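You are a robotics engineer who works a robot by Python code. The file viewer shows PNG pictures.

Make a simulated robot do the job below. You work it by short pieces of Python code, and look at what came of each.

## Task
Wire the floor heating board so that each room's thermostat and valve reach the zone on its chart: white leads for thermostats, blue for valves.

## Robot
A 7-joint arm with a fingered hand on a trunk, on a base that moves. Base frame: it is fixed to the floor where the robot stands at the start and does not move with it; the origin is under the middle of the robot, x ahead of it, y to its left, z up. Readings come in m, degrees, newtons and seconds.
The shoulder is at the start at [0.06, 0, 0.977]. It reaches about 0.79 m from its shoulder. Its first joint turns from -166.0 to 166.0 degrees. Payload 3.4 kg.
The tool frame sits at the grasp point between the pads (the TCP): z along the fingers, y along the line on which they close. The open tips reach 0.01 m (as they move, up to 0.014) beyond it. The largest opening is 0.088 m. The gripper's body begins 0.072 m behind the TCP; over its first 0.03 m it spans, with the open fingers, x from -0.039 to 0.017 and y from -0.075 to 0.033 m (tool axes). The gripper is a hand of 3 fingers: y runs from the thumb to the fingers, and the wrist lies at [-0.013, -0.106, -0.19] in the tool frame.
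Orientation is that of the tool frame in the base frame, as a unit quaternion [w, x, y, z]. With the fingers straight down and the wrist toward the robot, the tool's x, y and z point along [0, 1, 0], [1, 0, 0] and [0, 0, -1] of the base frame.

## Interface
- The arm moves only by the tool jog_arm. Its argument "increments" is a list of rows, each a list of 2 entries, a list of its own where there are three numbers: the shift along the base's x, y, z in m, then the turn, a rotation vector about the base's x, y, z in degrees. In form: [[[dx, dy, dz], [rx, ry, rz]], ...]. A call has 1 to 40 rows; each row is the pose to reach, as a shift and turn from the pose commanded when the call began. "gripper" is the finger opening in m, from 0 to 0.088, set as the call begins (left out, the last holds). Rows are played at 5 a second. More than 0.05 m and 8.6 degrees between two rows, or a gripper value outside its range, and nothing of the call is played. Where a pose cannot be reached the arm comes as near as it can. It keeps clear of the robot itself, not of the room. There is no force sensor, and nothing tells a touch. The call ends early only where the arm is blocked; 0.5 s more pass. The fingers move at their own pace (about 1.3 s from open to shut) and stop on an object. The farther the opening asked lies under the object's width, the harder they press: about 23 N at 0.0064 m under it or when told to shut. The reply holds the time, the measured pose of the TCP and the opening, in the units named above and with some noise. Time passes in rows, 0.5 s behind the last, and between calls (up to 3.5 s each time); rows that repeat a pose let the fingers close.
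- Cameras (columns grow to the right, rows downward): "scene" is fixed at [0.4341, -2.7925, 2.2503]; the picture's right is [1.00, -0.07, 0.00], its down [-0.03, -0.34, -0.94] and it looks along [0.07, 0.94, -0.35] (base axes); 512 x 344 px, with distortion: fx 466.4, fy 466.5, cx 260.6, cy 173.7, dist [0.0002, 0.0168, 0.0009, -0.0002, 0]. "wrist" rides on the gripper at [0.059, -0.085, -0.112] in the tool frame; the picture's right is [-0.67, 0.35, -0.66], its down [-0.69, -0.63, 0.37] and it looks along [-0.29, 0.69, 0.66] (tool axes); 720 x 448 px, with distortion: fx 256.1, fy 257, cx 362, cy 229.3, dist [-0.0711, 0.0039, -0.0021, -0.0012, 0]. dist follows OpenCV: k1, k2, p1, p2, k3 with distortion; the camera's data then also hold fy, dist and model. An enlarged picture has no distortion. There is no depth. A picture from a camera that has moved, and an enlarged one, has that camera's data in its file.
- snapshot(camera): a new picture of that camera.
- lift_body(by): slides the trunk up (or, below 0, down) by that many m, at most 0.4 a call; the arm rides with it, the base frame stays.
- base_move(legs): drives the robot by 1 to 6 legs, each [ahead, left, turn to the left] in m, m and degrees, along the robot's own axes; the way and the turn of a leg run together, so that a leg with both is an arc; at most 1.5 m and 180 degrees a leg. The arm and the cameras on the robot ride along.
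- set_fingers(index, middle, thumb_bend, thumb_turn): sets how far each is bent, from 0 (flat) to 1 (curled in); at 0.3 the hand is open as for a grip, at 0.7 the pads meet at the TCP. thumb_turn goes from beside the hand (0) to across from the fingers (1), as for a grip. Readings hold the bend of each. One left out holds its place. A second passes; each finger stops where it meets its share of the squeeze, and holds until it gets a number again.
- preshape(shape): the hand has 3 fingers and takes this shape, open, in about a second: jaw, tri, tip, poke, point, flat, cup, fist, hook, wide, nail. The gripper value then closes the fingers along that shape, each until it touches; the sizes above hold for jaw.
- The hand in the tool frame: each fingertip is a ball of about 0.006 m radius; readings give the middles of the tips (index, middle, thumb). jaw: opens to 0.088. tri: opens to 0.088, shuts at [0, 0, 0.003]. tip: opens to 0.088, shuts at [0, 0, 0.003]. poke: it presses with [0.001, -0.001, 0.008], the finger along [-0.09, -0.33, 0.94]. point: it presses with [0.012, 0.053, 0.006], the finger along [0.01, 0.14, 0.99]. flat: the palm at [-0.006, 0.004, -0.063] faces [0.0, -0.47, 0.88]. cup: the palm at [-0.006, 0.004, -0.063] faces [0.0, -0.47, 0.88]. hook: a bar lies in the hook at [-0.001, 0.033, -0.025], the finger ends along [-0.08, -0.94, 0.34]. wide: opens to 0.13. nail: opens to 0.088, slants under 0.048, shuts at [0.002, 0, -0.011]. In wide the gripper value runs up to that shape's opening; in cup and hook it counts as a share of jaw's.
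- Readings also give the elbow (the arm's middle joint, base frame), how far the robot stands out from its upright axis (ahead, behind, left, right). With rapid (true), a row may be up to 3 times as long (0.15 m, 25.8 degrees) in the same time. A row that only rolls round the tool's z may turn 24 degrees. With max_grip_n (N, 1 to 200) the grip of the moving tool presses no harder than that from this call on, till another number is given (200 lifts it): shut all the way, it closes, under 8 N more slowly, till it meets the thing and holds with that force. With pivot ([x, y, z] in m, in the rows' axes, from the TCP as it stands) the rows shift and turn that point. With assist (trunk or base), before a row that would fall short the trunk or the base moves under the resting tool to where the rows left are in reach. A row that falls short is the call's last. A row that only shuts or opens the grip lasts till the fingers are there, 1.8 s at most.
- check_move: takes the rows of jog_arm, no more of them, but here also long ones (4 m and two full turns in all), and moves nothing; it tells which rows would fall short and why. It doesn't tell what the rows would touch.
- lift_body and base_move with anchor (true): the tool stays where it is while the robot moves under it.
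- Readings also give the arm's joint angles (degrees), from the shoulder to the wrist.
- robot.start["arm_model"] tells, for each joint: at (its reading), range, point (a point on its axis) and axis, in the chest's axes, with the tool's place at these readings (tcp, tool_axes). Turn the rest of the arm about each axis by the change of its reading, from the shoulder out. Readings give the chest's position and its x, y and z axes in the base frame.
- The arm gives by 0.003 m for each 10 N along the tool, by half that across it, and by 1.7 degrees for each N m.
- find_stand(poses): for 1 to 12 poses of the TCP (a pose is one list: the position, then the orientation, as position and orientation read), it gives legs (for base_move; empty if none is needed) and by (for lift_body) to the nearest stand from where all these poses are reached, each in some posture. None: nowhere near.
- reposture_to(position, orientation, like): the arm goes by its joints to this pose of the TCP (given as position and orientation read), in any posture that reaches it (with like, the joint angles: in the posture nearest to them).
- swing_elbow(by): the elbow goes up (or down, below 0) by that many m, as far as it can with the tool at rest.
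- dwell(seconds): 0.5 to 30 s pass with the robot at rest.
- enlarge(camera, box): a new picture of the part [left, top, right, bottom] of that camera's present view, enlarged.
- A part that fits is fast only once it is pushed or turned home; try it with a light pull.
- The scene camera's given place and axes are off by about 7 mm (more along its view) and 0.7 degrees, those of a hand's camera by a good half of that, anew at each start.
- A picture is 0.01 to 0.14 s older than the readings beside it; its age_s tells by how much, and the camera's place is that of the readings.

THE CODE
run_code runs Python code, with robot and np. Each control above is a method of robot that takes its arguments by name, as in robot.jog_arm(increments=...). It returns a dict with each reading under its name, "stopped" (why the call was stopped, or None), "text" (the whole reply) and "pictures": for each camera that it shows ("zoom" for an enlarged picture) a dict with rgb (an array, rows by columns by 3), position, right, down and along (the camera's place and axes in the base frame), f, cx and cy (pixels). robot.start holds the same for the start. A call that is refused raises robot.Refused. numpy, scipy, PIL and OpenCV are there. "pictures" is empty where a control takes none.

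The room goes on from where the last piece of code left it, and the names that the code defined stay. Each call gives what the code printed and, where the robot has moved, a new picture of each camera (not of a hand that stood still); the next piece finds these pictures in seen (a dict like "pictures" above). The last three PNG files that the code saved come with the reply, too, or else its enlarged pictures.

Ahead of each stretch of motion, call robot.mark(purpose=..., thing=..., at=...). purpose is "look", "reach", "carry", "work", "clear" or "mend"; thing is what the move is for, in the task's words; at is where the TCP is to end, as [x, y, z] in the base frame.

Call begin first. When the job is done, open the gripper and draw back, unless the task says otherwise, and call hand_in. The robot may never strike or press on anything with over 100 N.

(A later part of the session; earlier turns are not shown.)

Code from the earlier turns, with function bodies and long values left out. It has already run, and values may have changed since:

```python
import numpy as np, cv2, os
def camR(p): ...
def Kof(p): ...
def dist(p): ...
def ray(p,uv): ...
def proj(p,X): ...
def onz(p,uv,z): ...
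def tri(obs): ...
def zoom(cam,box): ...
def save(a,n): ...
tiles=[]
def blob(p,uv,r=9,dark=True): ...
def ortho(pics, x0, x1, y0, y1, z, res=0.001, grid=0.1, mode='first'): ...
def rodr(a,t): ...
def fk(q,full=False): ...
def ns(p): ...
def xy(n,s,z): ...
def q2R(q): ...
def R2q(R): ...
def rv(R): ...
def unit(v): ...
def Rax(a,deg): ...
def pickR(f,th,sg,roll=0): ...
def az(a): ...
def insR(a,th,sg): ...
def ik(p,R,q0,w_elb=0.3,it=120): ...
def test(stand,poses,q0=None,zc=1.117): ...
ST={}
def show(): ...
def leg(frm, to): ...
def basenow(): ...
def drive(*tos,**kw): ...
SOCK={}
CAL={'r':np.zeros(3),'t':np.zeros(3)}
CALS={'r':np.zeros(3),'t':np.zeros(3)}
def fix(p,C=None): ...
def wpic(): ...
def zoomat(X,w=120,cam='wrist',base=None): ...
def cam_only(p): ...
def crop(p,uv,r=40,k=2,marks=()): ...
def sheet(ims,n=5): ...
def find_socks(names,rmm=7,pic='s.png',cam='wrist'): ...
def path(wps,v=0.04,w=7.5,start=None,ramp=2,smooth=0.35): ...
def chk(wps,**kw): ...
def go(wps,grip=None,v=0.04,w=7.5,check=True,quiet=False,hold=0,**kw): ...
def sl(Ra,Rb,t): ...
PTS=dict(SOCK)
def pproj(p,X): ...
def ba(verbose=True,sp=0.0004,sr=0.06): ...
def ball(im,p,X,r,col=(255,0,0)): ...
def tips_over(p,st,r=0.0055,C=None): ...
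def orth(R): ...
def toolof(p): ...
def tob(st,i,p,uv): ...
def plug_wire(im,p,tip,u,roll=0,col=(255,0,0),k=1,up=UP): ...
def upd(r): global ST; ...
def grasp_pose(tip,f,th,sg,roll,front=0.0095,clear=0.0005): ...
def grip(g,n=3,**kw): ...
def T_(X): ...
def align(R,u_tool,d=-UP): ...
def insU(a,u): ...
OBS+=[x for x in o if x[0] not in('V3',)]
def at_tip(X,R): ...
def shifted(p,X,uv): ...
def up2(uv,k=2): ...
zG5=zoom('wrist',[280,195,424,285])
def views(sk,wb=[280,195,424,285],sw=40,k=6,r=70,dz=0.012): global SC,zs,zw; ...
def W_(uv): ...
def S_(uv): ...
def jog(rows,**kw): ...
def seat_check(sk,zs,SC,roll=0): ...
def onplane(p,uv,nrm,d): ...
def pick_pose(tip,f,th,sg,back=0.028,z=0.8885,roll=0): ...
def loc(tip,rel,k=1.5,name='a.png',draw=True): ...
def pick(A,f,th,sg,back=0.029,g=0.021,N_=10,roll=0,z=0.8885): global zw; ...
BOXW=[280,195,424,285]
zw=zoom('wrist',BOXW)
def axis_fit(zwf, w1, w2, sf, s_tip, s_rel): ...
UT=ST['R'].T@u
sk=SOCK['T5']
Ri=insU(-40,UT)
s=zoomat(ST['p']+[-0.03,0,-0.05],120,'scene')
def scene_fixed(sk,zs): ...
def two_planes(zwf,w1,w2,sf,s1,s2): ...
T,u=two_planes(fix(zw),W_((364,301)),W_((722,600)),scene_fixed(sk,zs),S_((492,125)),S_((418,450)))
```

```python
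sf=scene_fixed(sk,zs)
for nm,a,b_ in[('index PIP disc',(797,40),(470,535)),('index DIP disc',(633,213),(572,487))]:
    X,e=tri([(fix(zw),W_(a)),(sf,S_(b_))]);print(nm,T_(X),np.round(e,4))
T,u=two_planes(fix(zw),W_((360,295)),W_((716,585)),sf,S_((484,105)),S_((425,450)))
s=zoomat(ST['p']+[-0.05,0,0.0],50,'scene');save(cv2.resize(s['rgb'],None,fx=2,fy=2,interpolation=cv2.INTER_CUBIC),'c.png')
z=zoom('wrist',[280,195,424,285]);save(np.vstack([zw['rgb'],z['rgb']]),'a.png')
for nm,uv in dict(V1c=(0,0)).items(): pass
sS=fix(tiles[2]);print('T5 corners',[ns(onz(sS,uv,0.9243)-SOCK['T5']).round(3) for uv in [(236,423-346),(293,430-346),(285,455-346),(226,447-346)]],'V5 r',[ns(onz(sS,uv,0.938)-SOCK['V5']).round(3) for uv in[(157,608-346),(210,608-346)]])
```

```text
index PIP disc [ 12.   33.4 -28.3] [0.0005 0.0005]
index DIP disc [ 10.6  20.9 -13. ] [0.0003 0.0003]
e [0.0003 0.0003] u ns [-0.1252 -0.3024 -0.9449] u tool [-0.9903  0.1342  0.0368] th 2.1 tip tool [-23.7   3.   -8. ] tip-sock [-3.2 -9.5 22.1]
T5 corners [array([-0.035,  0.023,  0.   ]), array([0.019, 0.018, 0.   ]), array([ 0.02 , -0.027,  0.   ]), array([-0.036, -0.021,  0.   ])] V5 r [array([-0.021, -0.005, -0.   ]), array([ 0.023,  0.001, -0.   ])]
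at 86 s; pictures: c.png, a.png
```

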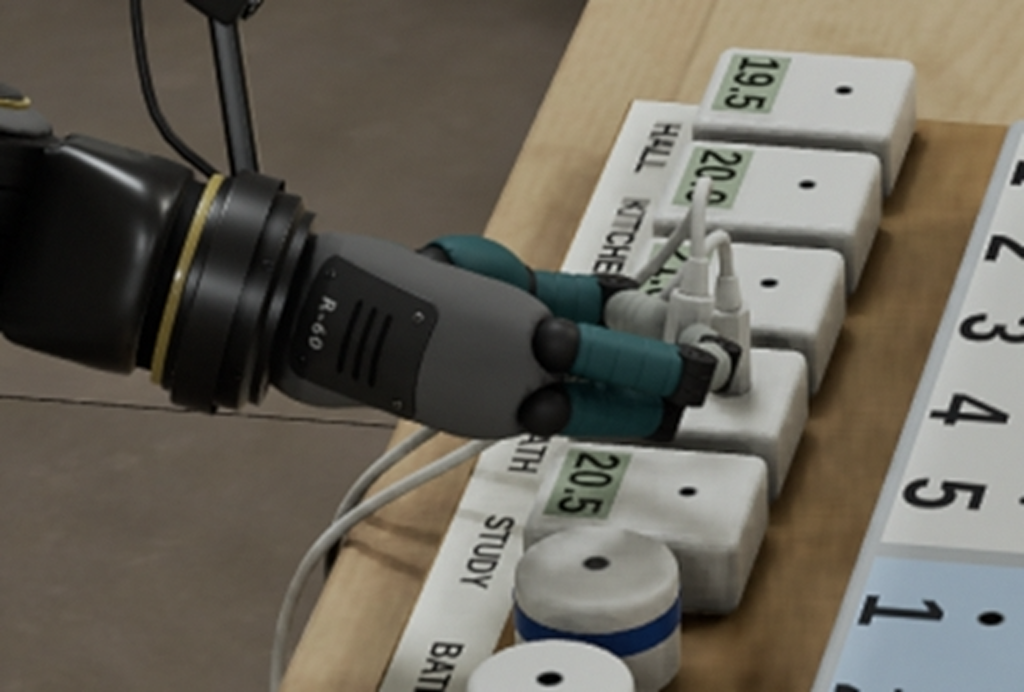

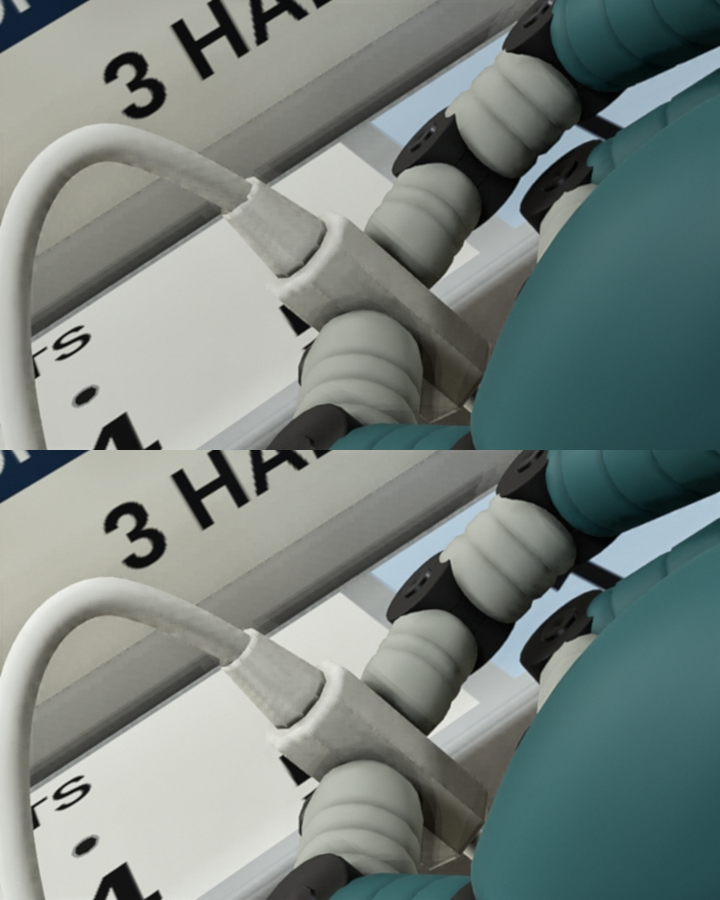

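```python
TIPT=np.array([-0.0242,0.002,-0.0085]);UT=unit([-0.993,0.10,0.02])
Ri=insU(5,unit([-0.99,0.04,0.14]))
r=go([(at_tip(sk+[0,0,0.010],Ri),Ri)],v=0.01,w=6,hold=3)
views(sk,dz=0.022,r=70,k=6)
s=zoomat(ST['p']+[-0.05,0,-0.02],90,'scene');save(cv2.resize(s['rgb'],None,fx=2,fy=2,interpolation=cv2.INTER_CUBIC),'c.png')
```

```text
t 88.4 stop None tcp ns [ 0.5747 -0.3886  0.9557] gap 0.0047 q [15.9, 66.4, 53.1, 66.5, 41.9, -75.4, 15.4] elbow [ 0.13 -0.42  1.06] base [-0.168 -0.377] -0.2
  tips [[0.0026, 0.0078, -0.0102], [-0.007, -0.0019, -0.0498], [0.0018, -0.0117, -0.0107]] bend [0.74, 1.0, 0.5, 1.0] out [0.743, 0.276, 0.28, 0.267]
  err mm [ 0.5  1.4 -1.4] deg [-0.26  0.34  0.35] rows 13
sock in wrist pic [853.2202 707.1303] in scene pic [421.6978 686.1712]
at 89 s; pictures: scene, wrist, a.png, b.png, c.png
```

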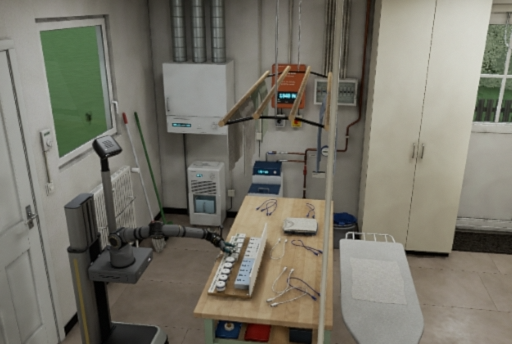

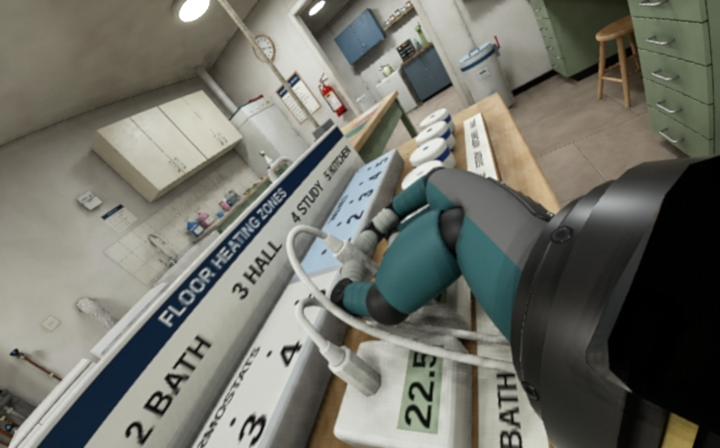

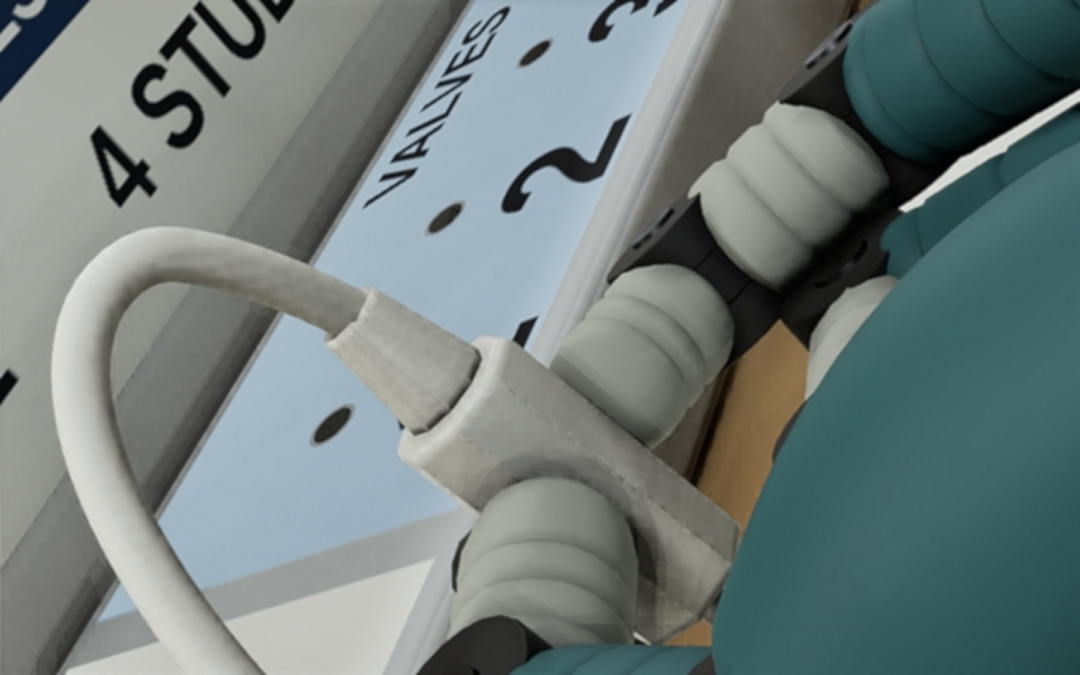

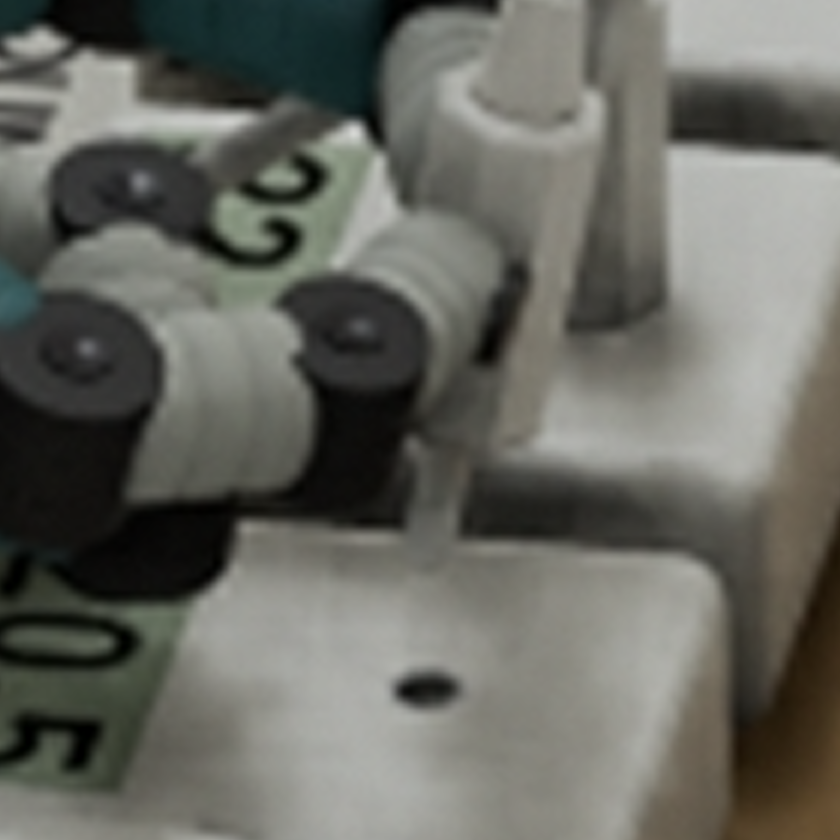

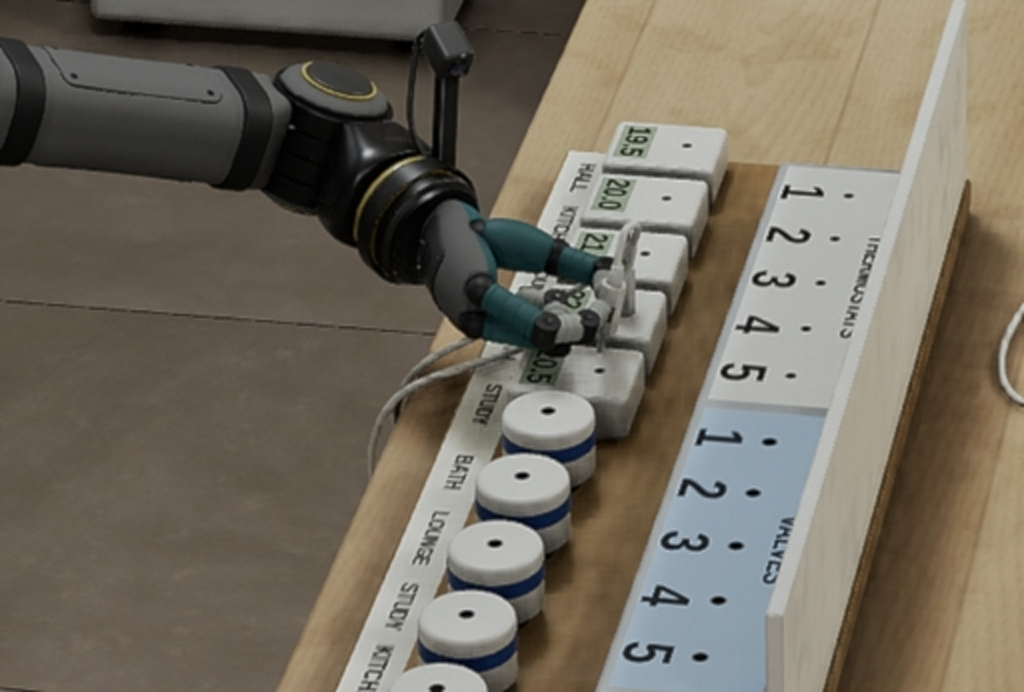

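```python
def fit2(w_rear,w_ax,s_rear,s_tip,L=0.0395):
    zwf=fix(zw);sf=scene_fixed(sk,zs);Rr,e=tri([(zwf,W_(w_rear)),(sf,S_(s_rear))])
    o,d1=ray(zwf,W_(w_rear));nrm=unit(np.cross(d1,ray(zwf,W_(w_ax))[1]));T=onplane(sf,S_(s_tip),nrm,o@nrm)
    o2,d2=ray(sf,S_(s_tip));t0=(Rr-o2)@d2;h=np.linalg.norm(o2+d2*t0-Rr);cands=[o2+d2*(t0+sg*np.sqrt(max(L*L-h*h,0))) for sg in(1,-1)];T2=min(cands,key=lambda c:np.linalg.norm(c-T))
    u=unit(T-Rr);ut=ST['R'].T@u
    print('e',np.round(e,4),'len',round(np.linalg.norm(T-Rr)*1e3,1),'u ns',ns(u),'u tool',ut,'tip tool',T_(T),'tip-sock',(ns(T-sk)*1000).round(1),'by length',(ns(T2-sk)*1000).round(1),'rear tool',T_(Rr))
    im=cv2.resize(zw['rgb'],None,fx=1.5,fy=1.5,interpolation=cv2.INTER_CUBIC);save(plug_wire(im,zwf,T,u,0,k=1.5),'a.png');return T,u
T,u=fit2((452,395),(700,583),(522,100),(431,566))
```

```text
e [0.0001 0.0001] len 37.7 u ns [-0.1741 -0.0772 -0.9817] u tool [-0.9919  0.1243 -0.0244] tip tool [-23.4   1.9  -8.8] tip-sock [0.2 1.3 9.5] by length [-0.4  4.3  7.7] rear tool [14.  -2.8 -7.9]
at 89 s; pictures: a.png
```

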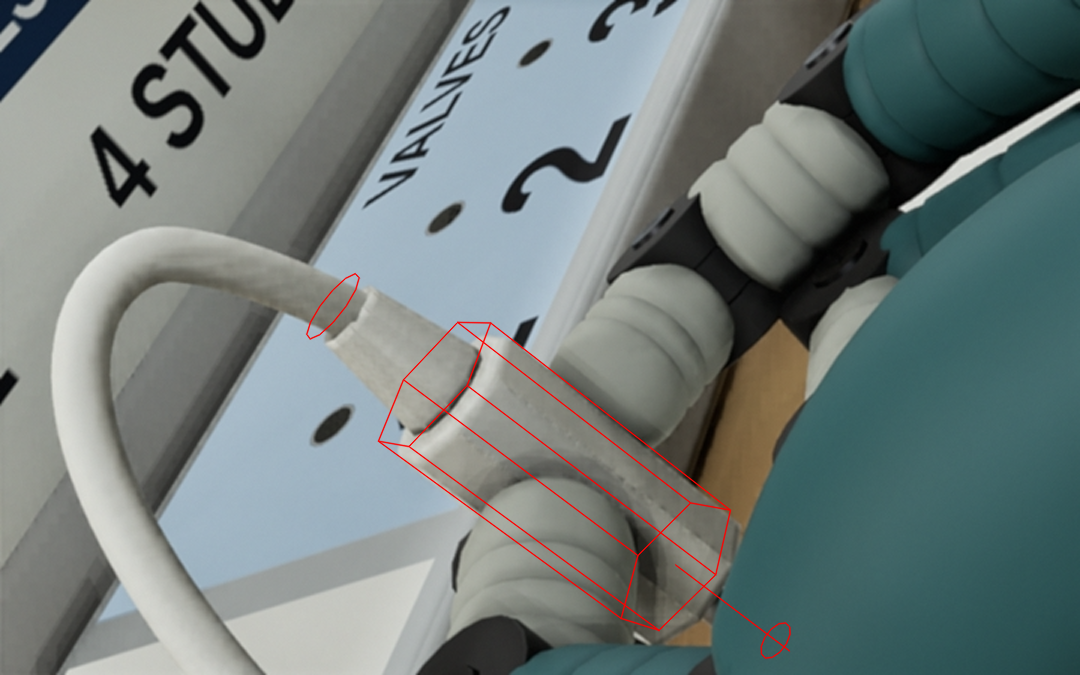

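```python
T=T+u*0.0018;TIPT=ST['R'].T@(T-ST['p']);UT=ST['R'].T@u
Ri=sl(ST['R'],align(ST['R'],UT),0.5)
robot.mark(purpose='work',thing='white lead into the Study thermostat',at=at_tip(sk-[0,0,0.0135],Ri).tolist())
r=go([(at_tip(sk+[0,0,0.003],Ri),Ri),(at_tip(sk-[0,0,0.0045],Ri),Ri)],v=0.003,w=2.5)
views(sk,dz=0.015,r=70,k=6)
print((ns(ST['p']+ST['R']@TIPT-sk)*1000).round(1))
```

```text
t 91.0 stop None tcp ns [ 0.572  -0.3916  0.9473] gap 0.0042 q [16.1, 68.0, 52.1, 67.5, 38.1, -76.2, 23.8] elbow [ 0.14 -0.42  1.06] base [-0.168 -0.377] -0.2
  tips [[0.003, 0.0068, -0.0102], [-0.007, -0.0019, -0.0498], [0.0029, -0.0111, -0.0109]] bend [0.74, 1.0, 0.5, 1.0] out [0.741, 0.277, 0.28, 0.267]
  err mm [-0.7 -1.   2.9] deg [ 0.2  -0.27 -0.22] rows 7
sock in wrist pic [784.4292 660.7624] in scene pic [421.6978 599.1712]
[-0.6 -0.8 -1.7]
at 91 s; pictures: scene, wrist, a.png, b.png
```

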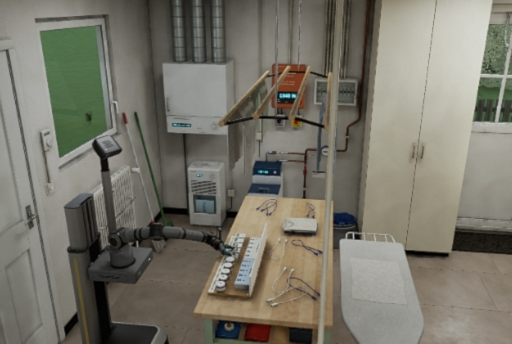

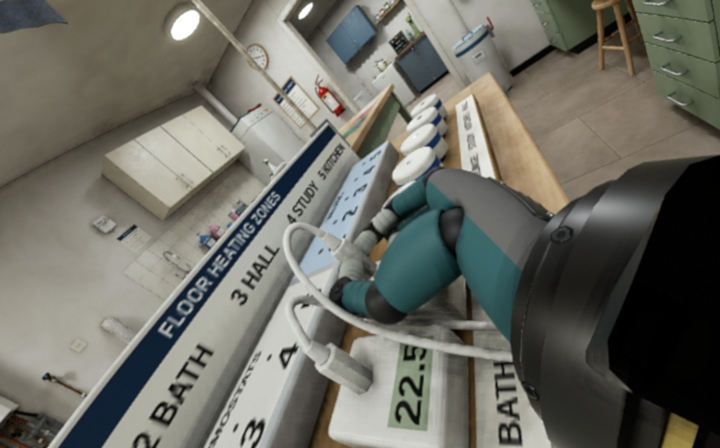

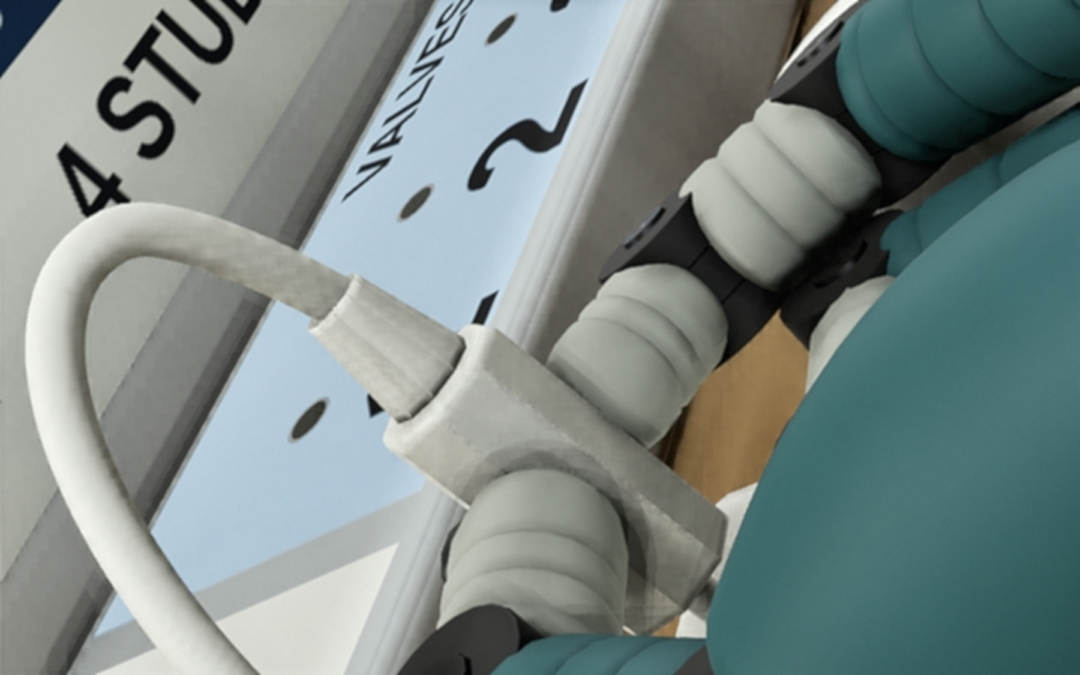

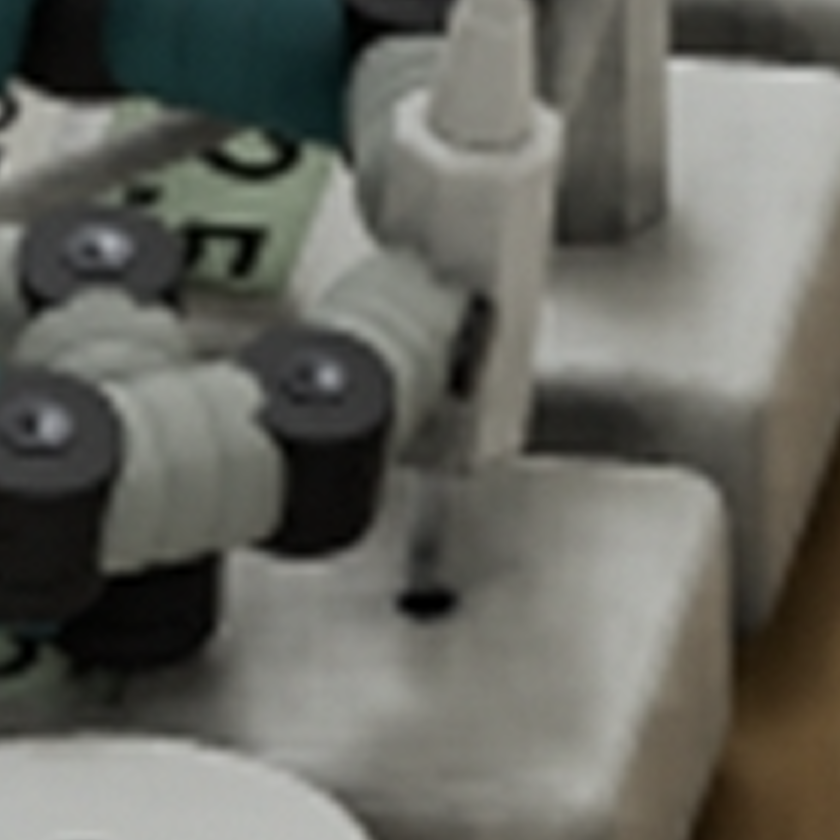

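```python
T,u=fit2((433,378),(680,574),(478,122),(424,594))
sf=scene_fixed(sk,zs);print(ns(onz(sf,S_((424,592)),sk[2])-sk)*1000)
Rr=tri([(fix(zw),W_((433,378))),(sf,S_((478,122)))])[0];print(ns(Rr-sk)*1000, ns(Rr+u*0.0395-sk)*1000)
zz=zoomat(sk,20,'scene');c=proj(fix(zz),sk)[0];im=crop(zz,c+[0,-30],90,5).astype(float);im=np.clip((im-40)*2.0,0,255).astype(np.uint8);save(im,'b.png')
zz2=zoom('wrist',[340,250,400,300]);im=np.clip((zz2['rgb'].astype(float)-20)*1.6,0,255).astype(np.uint8);u_=proj(fix(zz2),sk)[0];cv2.drawMarker(im,(int(u_[0]),int(u_[1])),(255,0,0));save(im,'c.png')
```

```text
e [0.0002 0.0002] len 39.7 u ns [-0.1144  0.0198 -0.9932] u tool [-0.9956  0.073  -0.0591] tip tool [-24.    1.3  -8.7] tip-sock [-0.2 -0.2 -0.4] by length [-0.2 -0.5 -0.2] rear tool [15.5 -1.6 -6.3]
[-0.1623 -0.5715  0.    ]
[ 4.2945 -0.9381 39.0388] [-0.2231 -0.1557 -0.1942]
at 92 s; pictures: a.png, b.png, c.png
```

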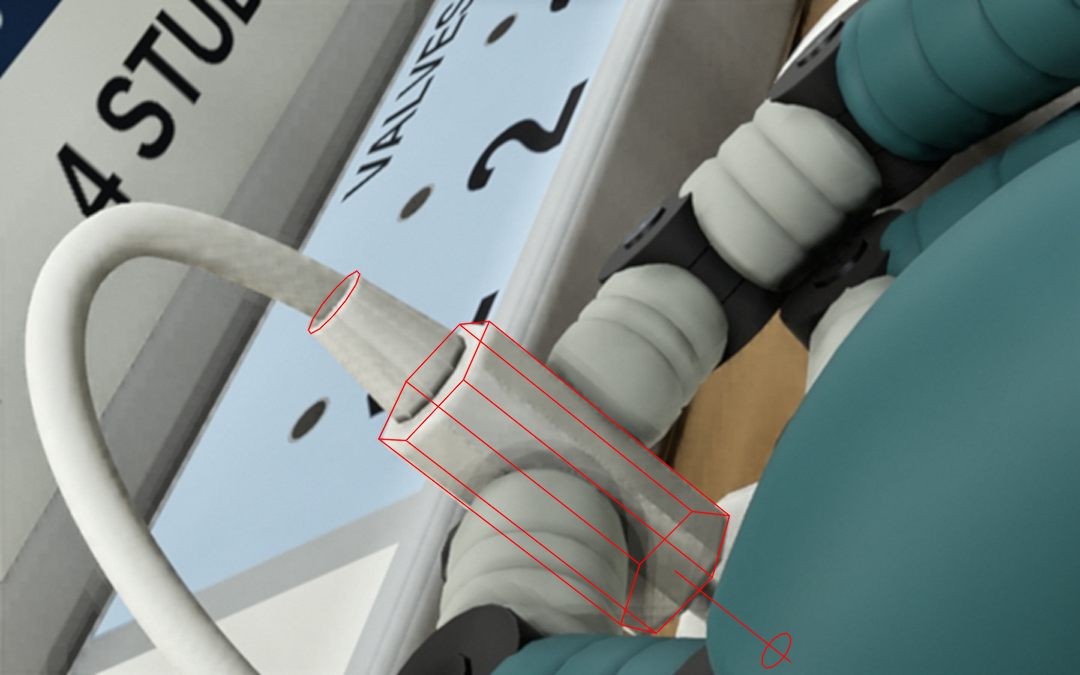

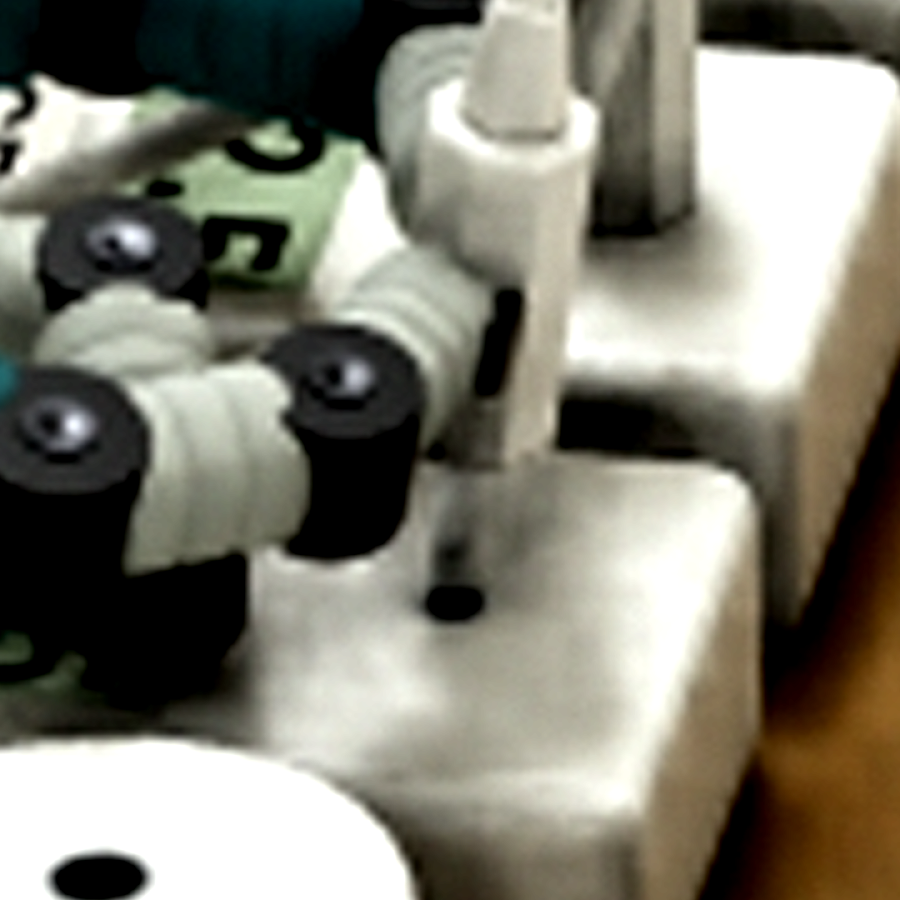

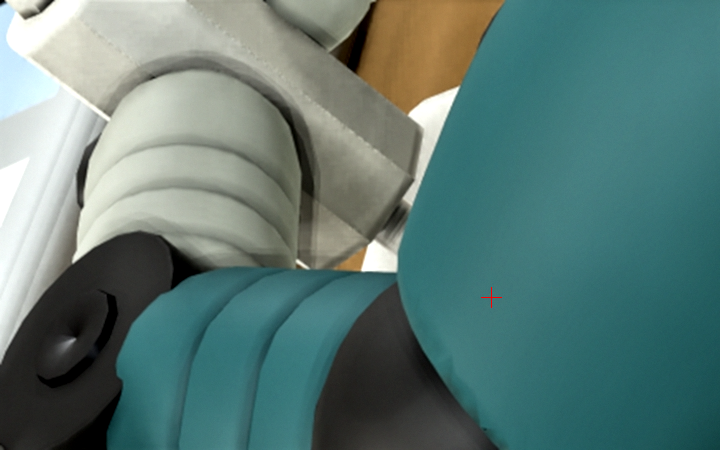

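```python
def scene_fixed(sk,zs):
    p=fix(zs);u=proj(p,sk)[0];return shifted(p,sk,u+np.array([0.7,0.45])*p['f']/5975)[0]
T,u=fit2((433,378),(680,574),(478,122),(424,590))
sf=scene_fixed(sk,zs);print(ns(onz(sf,S_((424,588)),sk[2])-sk)*1000)
Rr=tri([(fix(zw),W_((433,378))),(sf,S_((478,122)))])[0];print(ns(Rr-sk)*1000, ns(Rr+u*0.0395-sk)*1000)
o=find_socks(['ZV1','ZV2','ZV3','ZT3','ZT4','ZT5','V3','V4','V5'],rmm=3)
for nm,v,p,uv in o: print(nm,(ns(onz(fix(p),uv,SOCK[nm][2])-SOCK[nm])*1000).round(1),(uv-proj(fix(p),SOCK[nm])[0]).round(1))
```

```text
e [0.0005 0.0005] len 38.7 u ns [-0.1065  0.0027 -0.9943] u tool [-0.9947  0.0895 -0.0499] tip tool [-22.5   1.2  -8.6] tip-sock [-0.1 -0.2  1.1] by length [-0.4  1.2  0.3] rear tool [15.9 -2.3 -6.7]
[-0.5046  1.9147  0.    ]
[ 4.0256 -0.278  39.5074] [-0.181  -0.1724  0.2322]
ZV1 [-0.5 -1.7  0. ] [ 5.3 -8.2]
ZV2 [-0.3 -1.8  0. ] [ 3.9 -6.5]
ZV3 [-0.  -2.2  0. ] [ 2.9 -5.9]
ZT3 [-0.7 -1.6  0. ] [ 10.4 -15.8]
ZT4 [-0.6 -1.7  0. ] [  8.6 -13.2]
ZT5 [-1.  -0.9  0. ] [ 6.5 -6.7]
V3 [-2.7 -3.3  0. ] [ 13.7 -15.6]
V4 [-0.4 -2.5  0. ] [ 2.5 -5.2]
V5 [-0.2 -3.5  0. ] [ 1.5 -4.7]
at 92 s; pictures: a.png, s.png
```

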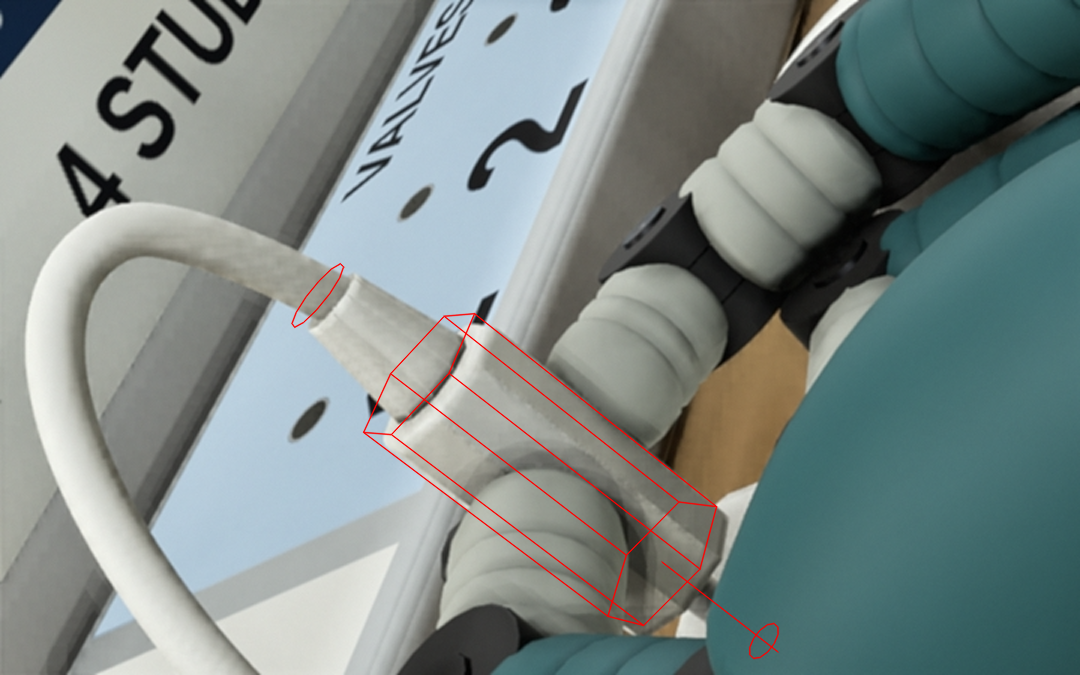

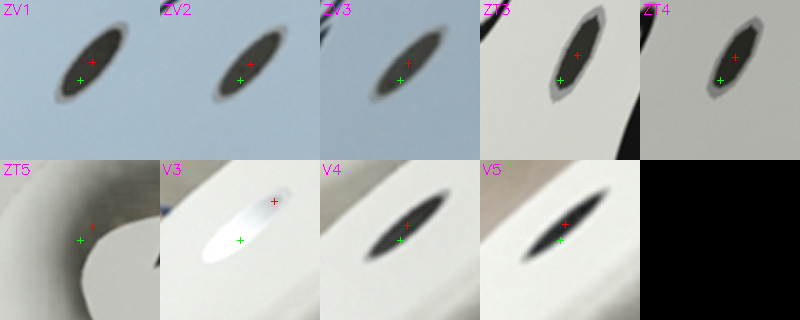

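```python
OBS+=[x for x in o if x[0] not in('V3','ZT5')]
OBS.append(('T4',14,cam_only(zG5),np.array([63.8,29.2])))
import copy
keep=copy.deepcopy((CAL,CALS,PTS,SOCK))
ba(sp=0.0002,sr=0.02)
ba(sp=0.001,sr=0.05)
```

```text
wrist [-0.0291  0.1738 -0.1056] [ 2.5526  6.3355 -8.4738] +- [0.0286 0.028  0.037 ] [0.1843 0.1829 0.2821]
scene [-0.0927  0.2208 -0.1929] [-5.4033 -3.9046  5.7767] cost 27.8970221415435 295
view 1 [-0.02  0.   -0.01] [ 0.01  0.13 -0.14]
view 2 [ 0.04 -0.01 -0.02] [-0.11 -0.27  0.04]
view 3 [0.02 0.02 0.02] [ 0.08 -0.19  0.01]
view 4 [-0.  0. -0.] [ 0.01  0.13 -0.01]
view 13 [-0.02 -0.02  0.  ] [-0.21  0.19  0.05]
view 14 [-0.  0. -0.] [0.01 0.07 0.01]
view 31 [-0.01 -0.    0.01] [-0.06  0.24 -0.04]
[('tip', 0, array([ 0.26, -0.3 ])), ('tip', 0, array([-0.04, -0.15])), ('tip', 0, array([0.49, 0.36])), ('tip', 0, array([ 0.31, -0.34])), ('tip', 0, array([ 0.64, -0.81])), ('tip', 0, array([ 0.16, -1.09]))]
T1 [ 0.5643 -0.1547  0.924 ] [0.24 0.24 0.2 ]
T5 [ 0.5619 -0.3907  0.9239] [0.25 0.27 0.2 ]
V1 [ 0.5494 -0.4547  0.9379] [0.27 0.36 0.25]
V5 [ 0.5472 -0.6912  0.9379] [0.31 0.72 0.25]
W1a_tip [0.6755 0.0343 0.8873] [0.24 0.28 0.35]
W1b_tip [0.6978 0.0698 0.8872] [0.27 0.29 0.43]
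ZT1 [ 0.6587 -0.2086  0.9301] [0.24 0.23 0.2 ]
ZT5 [ 0.6569 -0.3926  0.9301] [0.29 0.29 0.21]
ZV1 [ 0.6562 -0.4546  0.9301] [0.29 0.35 0.2 ]
ZV5 [ 0.6545 -0.6387  0.9301] [0.39 0.62 0.22]
wrist [-0.0207  0.1777 -0.1236] [ 2.7368  6.0913 -8.1517] +- [0.0504 0.0486 0.0606] [0.2546 0.2738 0.7104]
scene [-0.0999  0.1856 -0.1679] [-3.5989 -4.2523  6.9058] cost 15.45028810480207 295
view 1 [-0.02 -0.   -0.02] [-0.06  0.45 -0.42]
view 2 [ 0.03 -0.02 -0.05] [-0.26 -0.07 -0.08]
view 3 [0.03 0.02 0.03] [-0.09 -0.06 -0.2 ]
view 4 [-0. -0. -0.] [-0.15  0.44 -0.07]
view 13 [-0.03 -0.02  0.02] [-0.57  0.41  0.17]
view 14 [-0. -0. -0.] [-0.07  0.54  0.04]
view 31 [-0.02  0.    0.02] [-0.54  0.51 -0.23]
[('tip', 0, array([ 0.05, -0.02])), ('tip', 0, array([-0.23,  0.15])), ('tip', 0, array([0.25, 0.7 ])), ('tip', 0, array([ 0.12, -0.08])), ('tip', 0, array([ 0.47, -0.53])), ('tip', 0, array([-0.12, -0.69]))]
T1 [ 0.5642 -0.1549  0.9242] [0.56 0.55 0.54]
T5 [ 0.562  -0.3907  0.9242] [0.57 0.63 0.54]
V1 [ 0.5495 -0.4546  0.9381] [0.59 0.74 0.57]
V5 [ 0.5473 -0.6908  0.9381] [0.7  1.27 0.57]
W1a_tip [0.6754 0.0342 0.8872] [0.63 0.68 0.68]
W1b_tip [0.6977 0.0696 0.8872] [0.66 0.7  0.78]
ZT1 [ 0.6586 -0.2087  0.9303] [0.56 0.53 0.54]
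ZT5 [ 0.6569 -0.3926  0.9303] [0.6  0.66 0.54]
ZV1 [ 0.6563 -0.4545  0.9303] [0.62 0.74 0.54]
ZV5 [ 0.6547 -0.6385  0.9303] [0.73 1.12 0.55]
at 92 s; pictures: none, as the robot has not moved
```

```python
ba(False,sp=0.0002,sr=0.02);sk=SOCK['T5'];ZAX=0.8873
SOFF={}
def scene_fixed(sk,zs):
    p=fix(zs);u=proj(p,sk)[0];return shifted(p,sk,u+SOFF.get('cur',np.zeros(2))*p['f']/5975)[0]
SOFF['cur']=np.array(S_((426,602)))-proj(fix(zs),sk)[0];print(SOFF)
T,u=fit2((433,378),(680,574),(478,122),(424,590))
sf=scene_fixed(sk,zs);print(ns(onz(sf,S_((424,588)),sk[2])-sk)*1000)
Rr=tri([(fix(zw),W_((433,378))),(sf,S_((478,122)))])[0];print(ns(Rr-sk)*1000, ns(Rr+u*0.0395-sk)*1000)
```

```text
wrist [-0.0291  0.1738 -0.1056] [ 2.5526  6.3355 -8.4738] +- [0.0286 0.028  0.037 ] [0.1843 0.1829 0.2821]
scene [-0.0927  0.2208 -0.1929] [-5.4033 -3.9046  5.7767] cost 27.897022141542596 295
{'cur': array([0.7187, 0.4347])}
e [0.0001 0.0001] len 39.7 u ns [-0.1181  0.0255 -0.9927] u tool [-0.9957  0.0676 -0.0632] tip tool [-24.    0.3  -9.3] tip-sock [-0.5  1.6  0. ] by length [-0.4  1.3  0.2] rear tool [15.5 -2.4 -6.8]
[-0.5157  1.9358  0.    ]
[ 4.2345  0.5887 39.4246] [-0.43    1.5971  0.214 ]
at 92 s; pictures: a.png
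```

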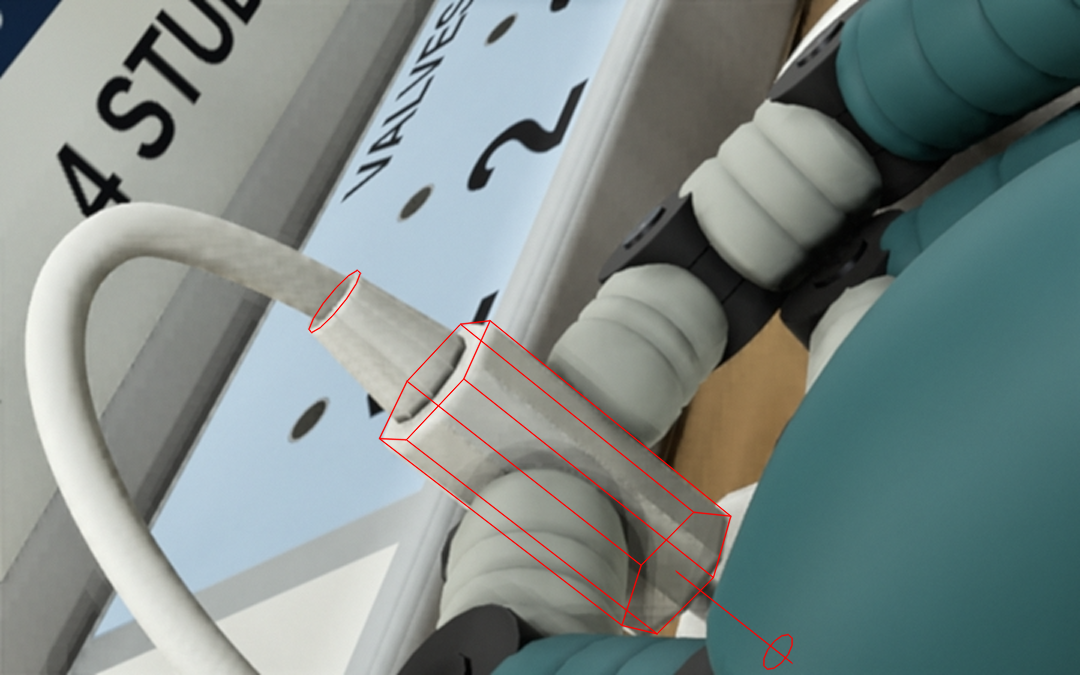

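```python
robot.mark(purpose='mend',thing='white lead into the Study thermostat',at=(ST['p']-[0,0,0.013]).tolist())
p1=ST['p'].copy()
r=jog([xy(0,0,0.0035),xy(-0.0002,-0.0022,0.0048)])
print(ns(ST['p']-p1)*1000);views(sk,dz=0.015,r=70,k=6)
```

```text
t 93.6 stop None tcp ns [ 0.5703 -0.3933  0.9498] gap 0.0032 q [16.6, 67.4, 52.2, 68.2, 38.4, -76.0, 23.6] elbow [ 0.14 -0.42  1.06] base [-0.168 -0.377] -0.2
  tips [[0.0045, 0.0069, -0.0095], [-0.007, -0.0019, -0.0498], [0.0009, -0.0111, -0.0114]] bend [0.75, 1.0, 0.5, 1.0] out [0.741, 0.276, 0.28, 0.267]
[-1.6473 -1.6146  2.4268]
sock in wrist pic [790.1178 684.8059] in scene pic [421.6881 599.3917]
at 94 s; pictures: scene, wrist, a.png, b.png
```

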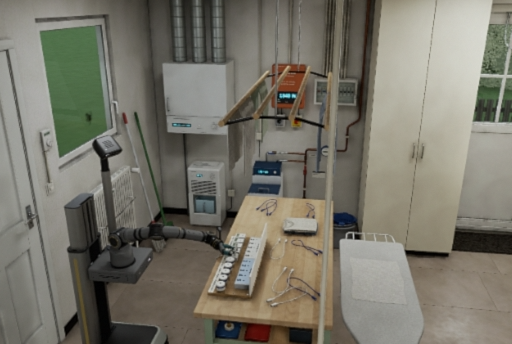

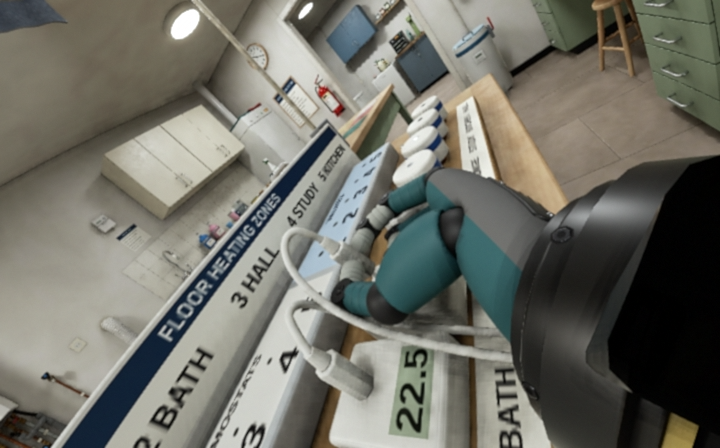

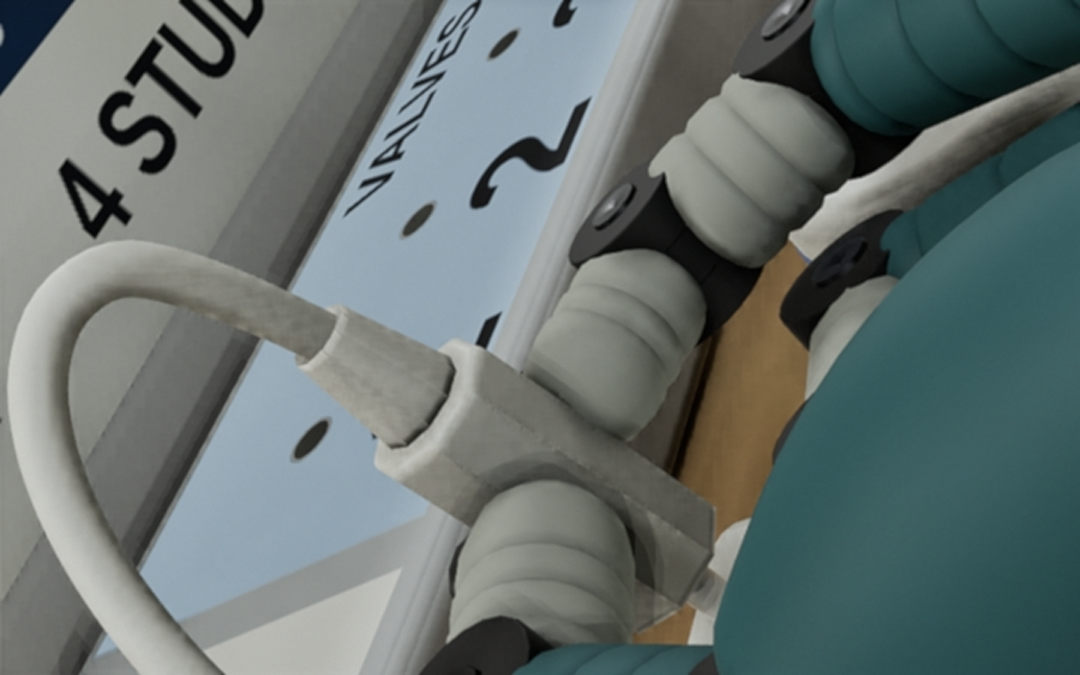

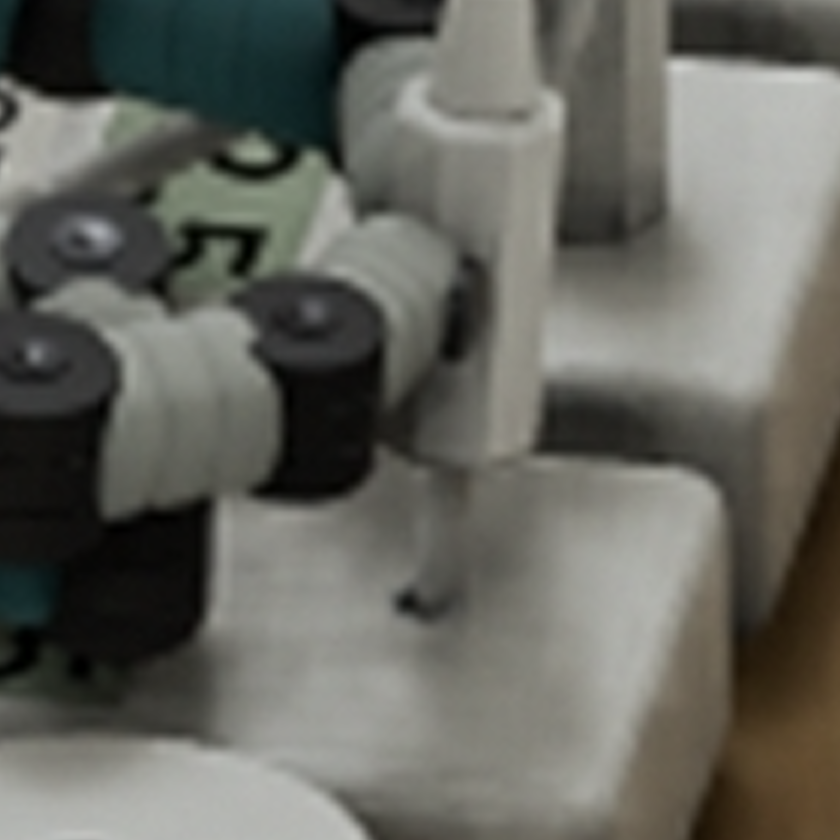

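```python
T,u=fit2((418,405),(670,568),(480,103),(439,614))
sf=scene_fixed(sk,zs);Rr=tri([(fix(zw),W_((418,405))),(sf,S_((480,103)))])[0];print(ns(Rr-sk)*1000, ns(Rr+u*0.0395-sk)*1000)
views(sk,dz=0.015,r=70,k=6)
```

```text
e [0. 0.] len 39.6 u ns [-0.0646 -0.1339 -0.9889] u tool [-0.9752  0.2213  0.0043] tip tool [-23.9   4.8  -4.9] tip-sock [ 1.9 -4.8  1.9] by length [ 1.9 -5.   2.1] rear tool [14.7 -4.  -5.1]
[ 4.4601  0.4728 41.0909] [ 1.9091 -4.8169  2.0299]
sock in wrist pic [788.7157 686.9446] in scene pic [421.6881 599.3917]
at 95 s; pictures: a.png, b.png
```

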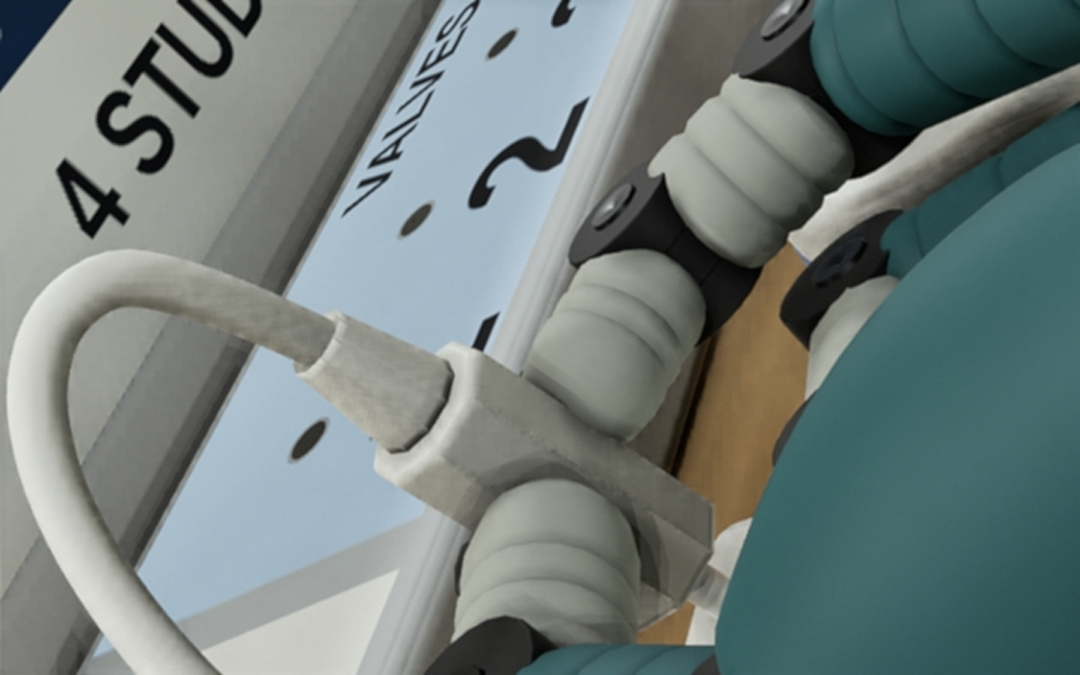

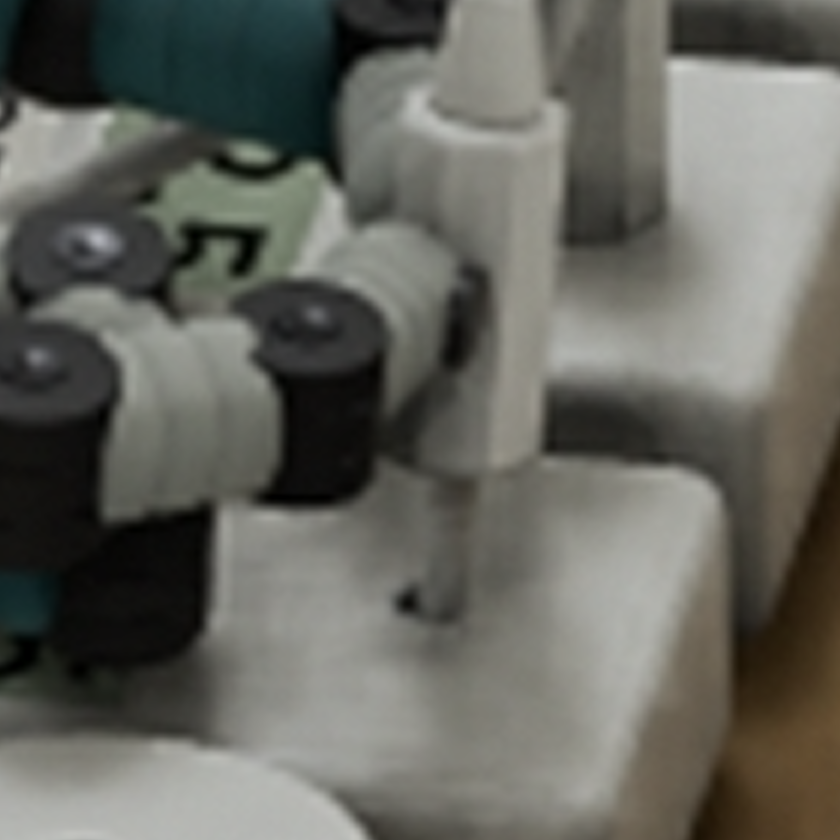

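```python
T,u=fit2((417,409),(668,568),(484,110),(443,622))
ST['p'],ST['R']=toolof(zw)
TIPT=ST['R'].T@(T-ST['p']);UT=ST['R'].T@u
def tipnow(): return ST['p']+ST['R']@TIPT
d=sk+[0,0,0.0015]-tipnow()
r=jog([d*0.6,d],gripper=0.0,max_grip_n=12);print(ns(tipnow()-sk)*1000)
zz=zoom('wrist',BOXW);print('plug moved?',cv2.phaseCorrelate(cv2.cvtColor(zw['rgb'],cv2.COLOR_RGB2GRAY)[230:330,240:400].astype(np.float32),cv2.cvtColor(zz['rgb'],cv2.COLOR_RGB2GRAY)[230:330,240:400].astype(np.float32)))
views(sk,dz=0.015,r=70,k=6)
```

```text
e [0. 0.] len 39.5 u ns [-0.0625 -0.1455 -0.9874] u tool [-0.9726  0.2326  0.0071] tip tool [-24.    5.5  -4.4] tip-sock [ 2.3 -5.5  1.7] by length [ 2.3 -5.4  1.7] rear tool [14.3 -3.7 -4.7]
t 95.5 stop None tcp ns [ 0.5693 -0.3891  0.949 ] gap 0.0033 q [16.2, 67.2, 52.3, 68.6, 38.6, -76.7, 23.8] elbow [ 0.14 -0.42  1.06] base [-0.168 -0.377] -0.2
  tips [[0.0029, 0.007, -0.0102], [-0.007, -0.0019, -0.0498], [0.0009, -0.0111, -0.0114]] bend [0.74, 1.0, 0.5, 1.0] out [0.738, 0.276, 0.28, 0.267]
[ 1.1329 -0.8317  1.2958]
plug moved? ((-4.981843099645317, -0.52681882929312), 0.3623262448310852)
sock in wrist pic [783.8839 641.6258] in scene pic [421.6881 599.3917]
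at 96 s; pictures: scene, wrist, a.png, b.png
```

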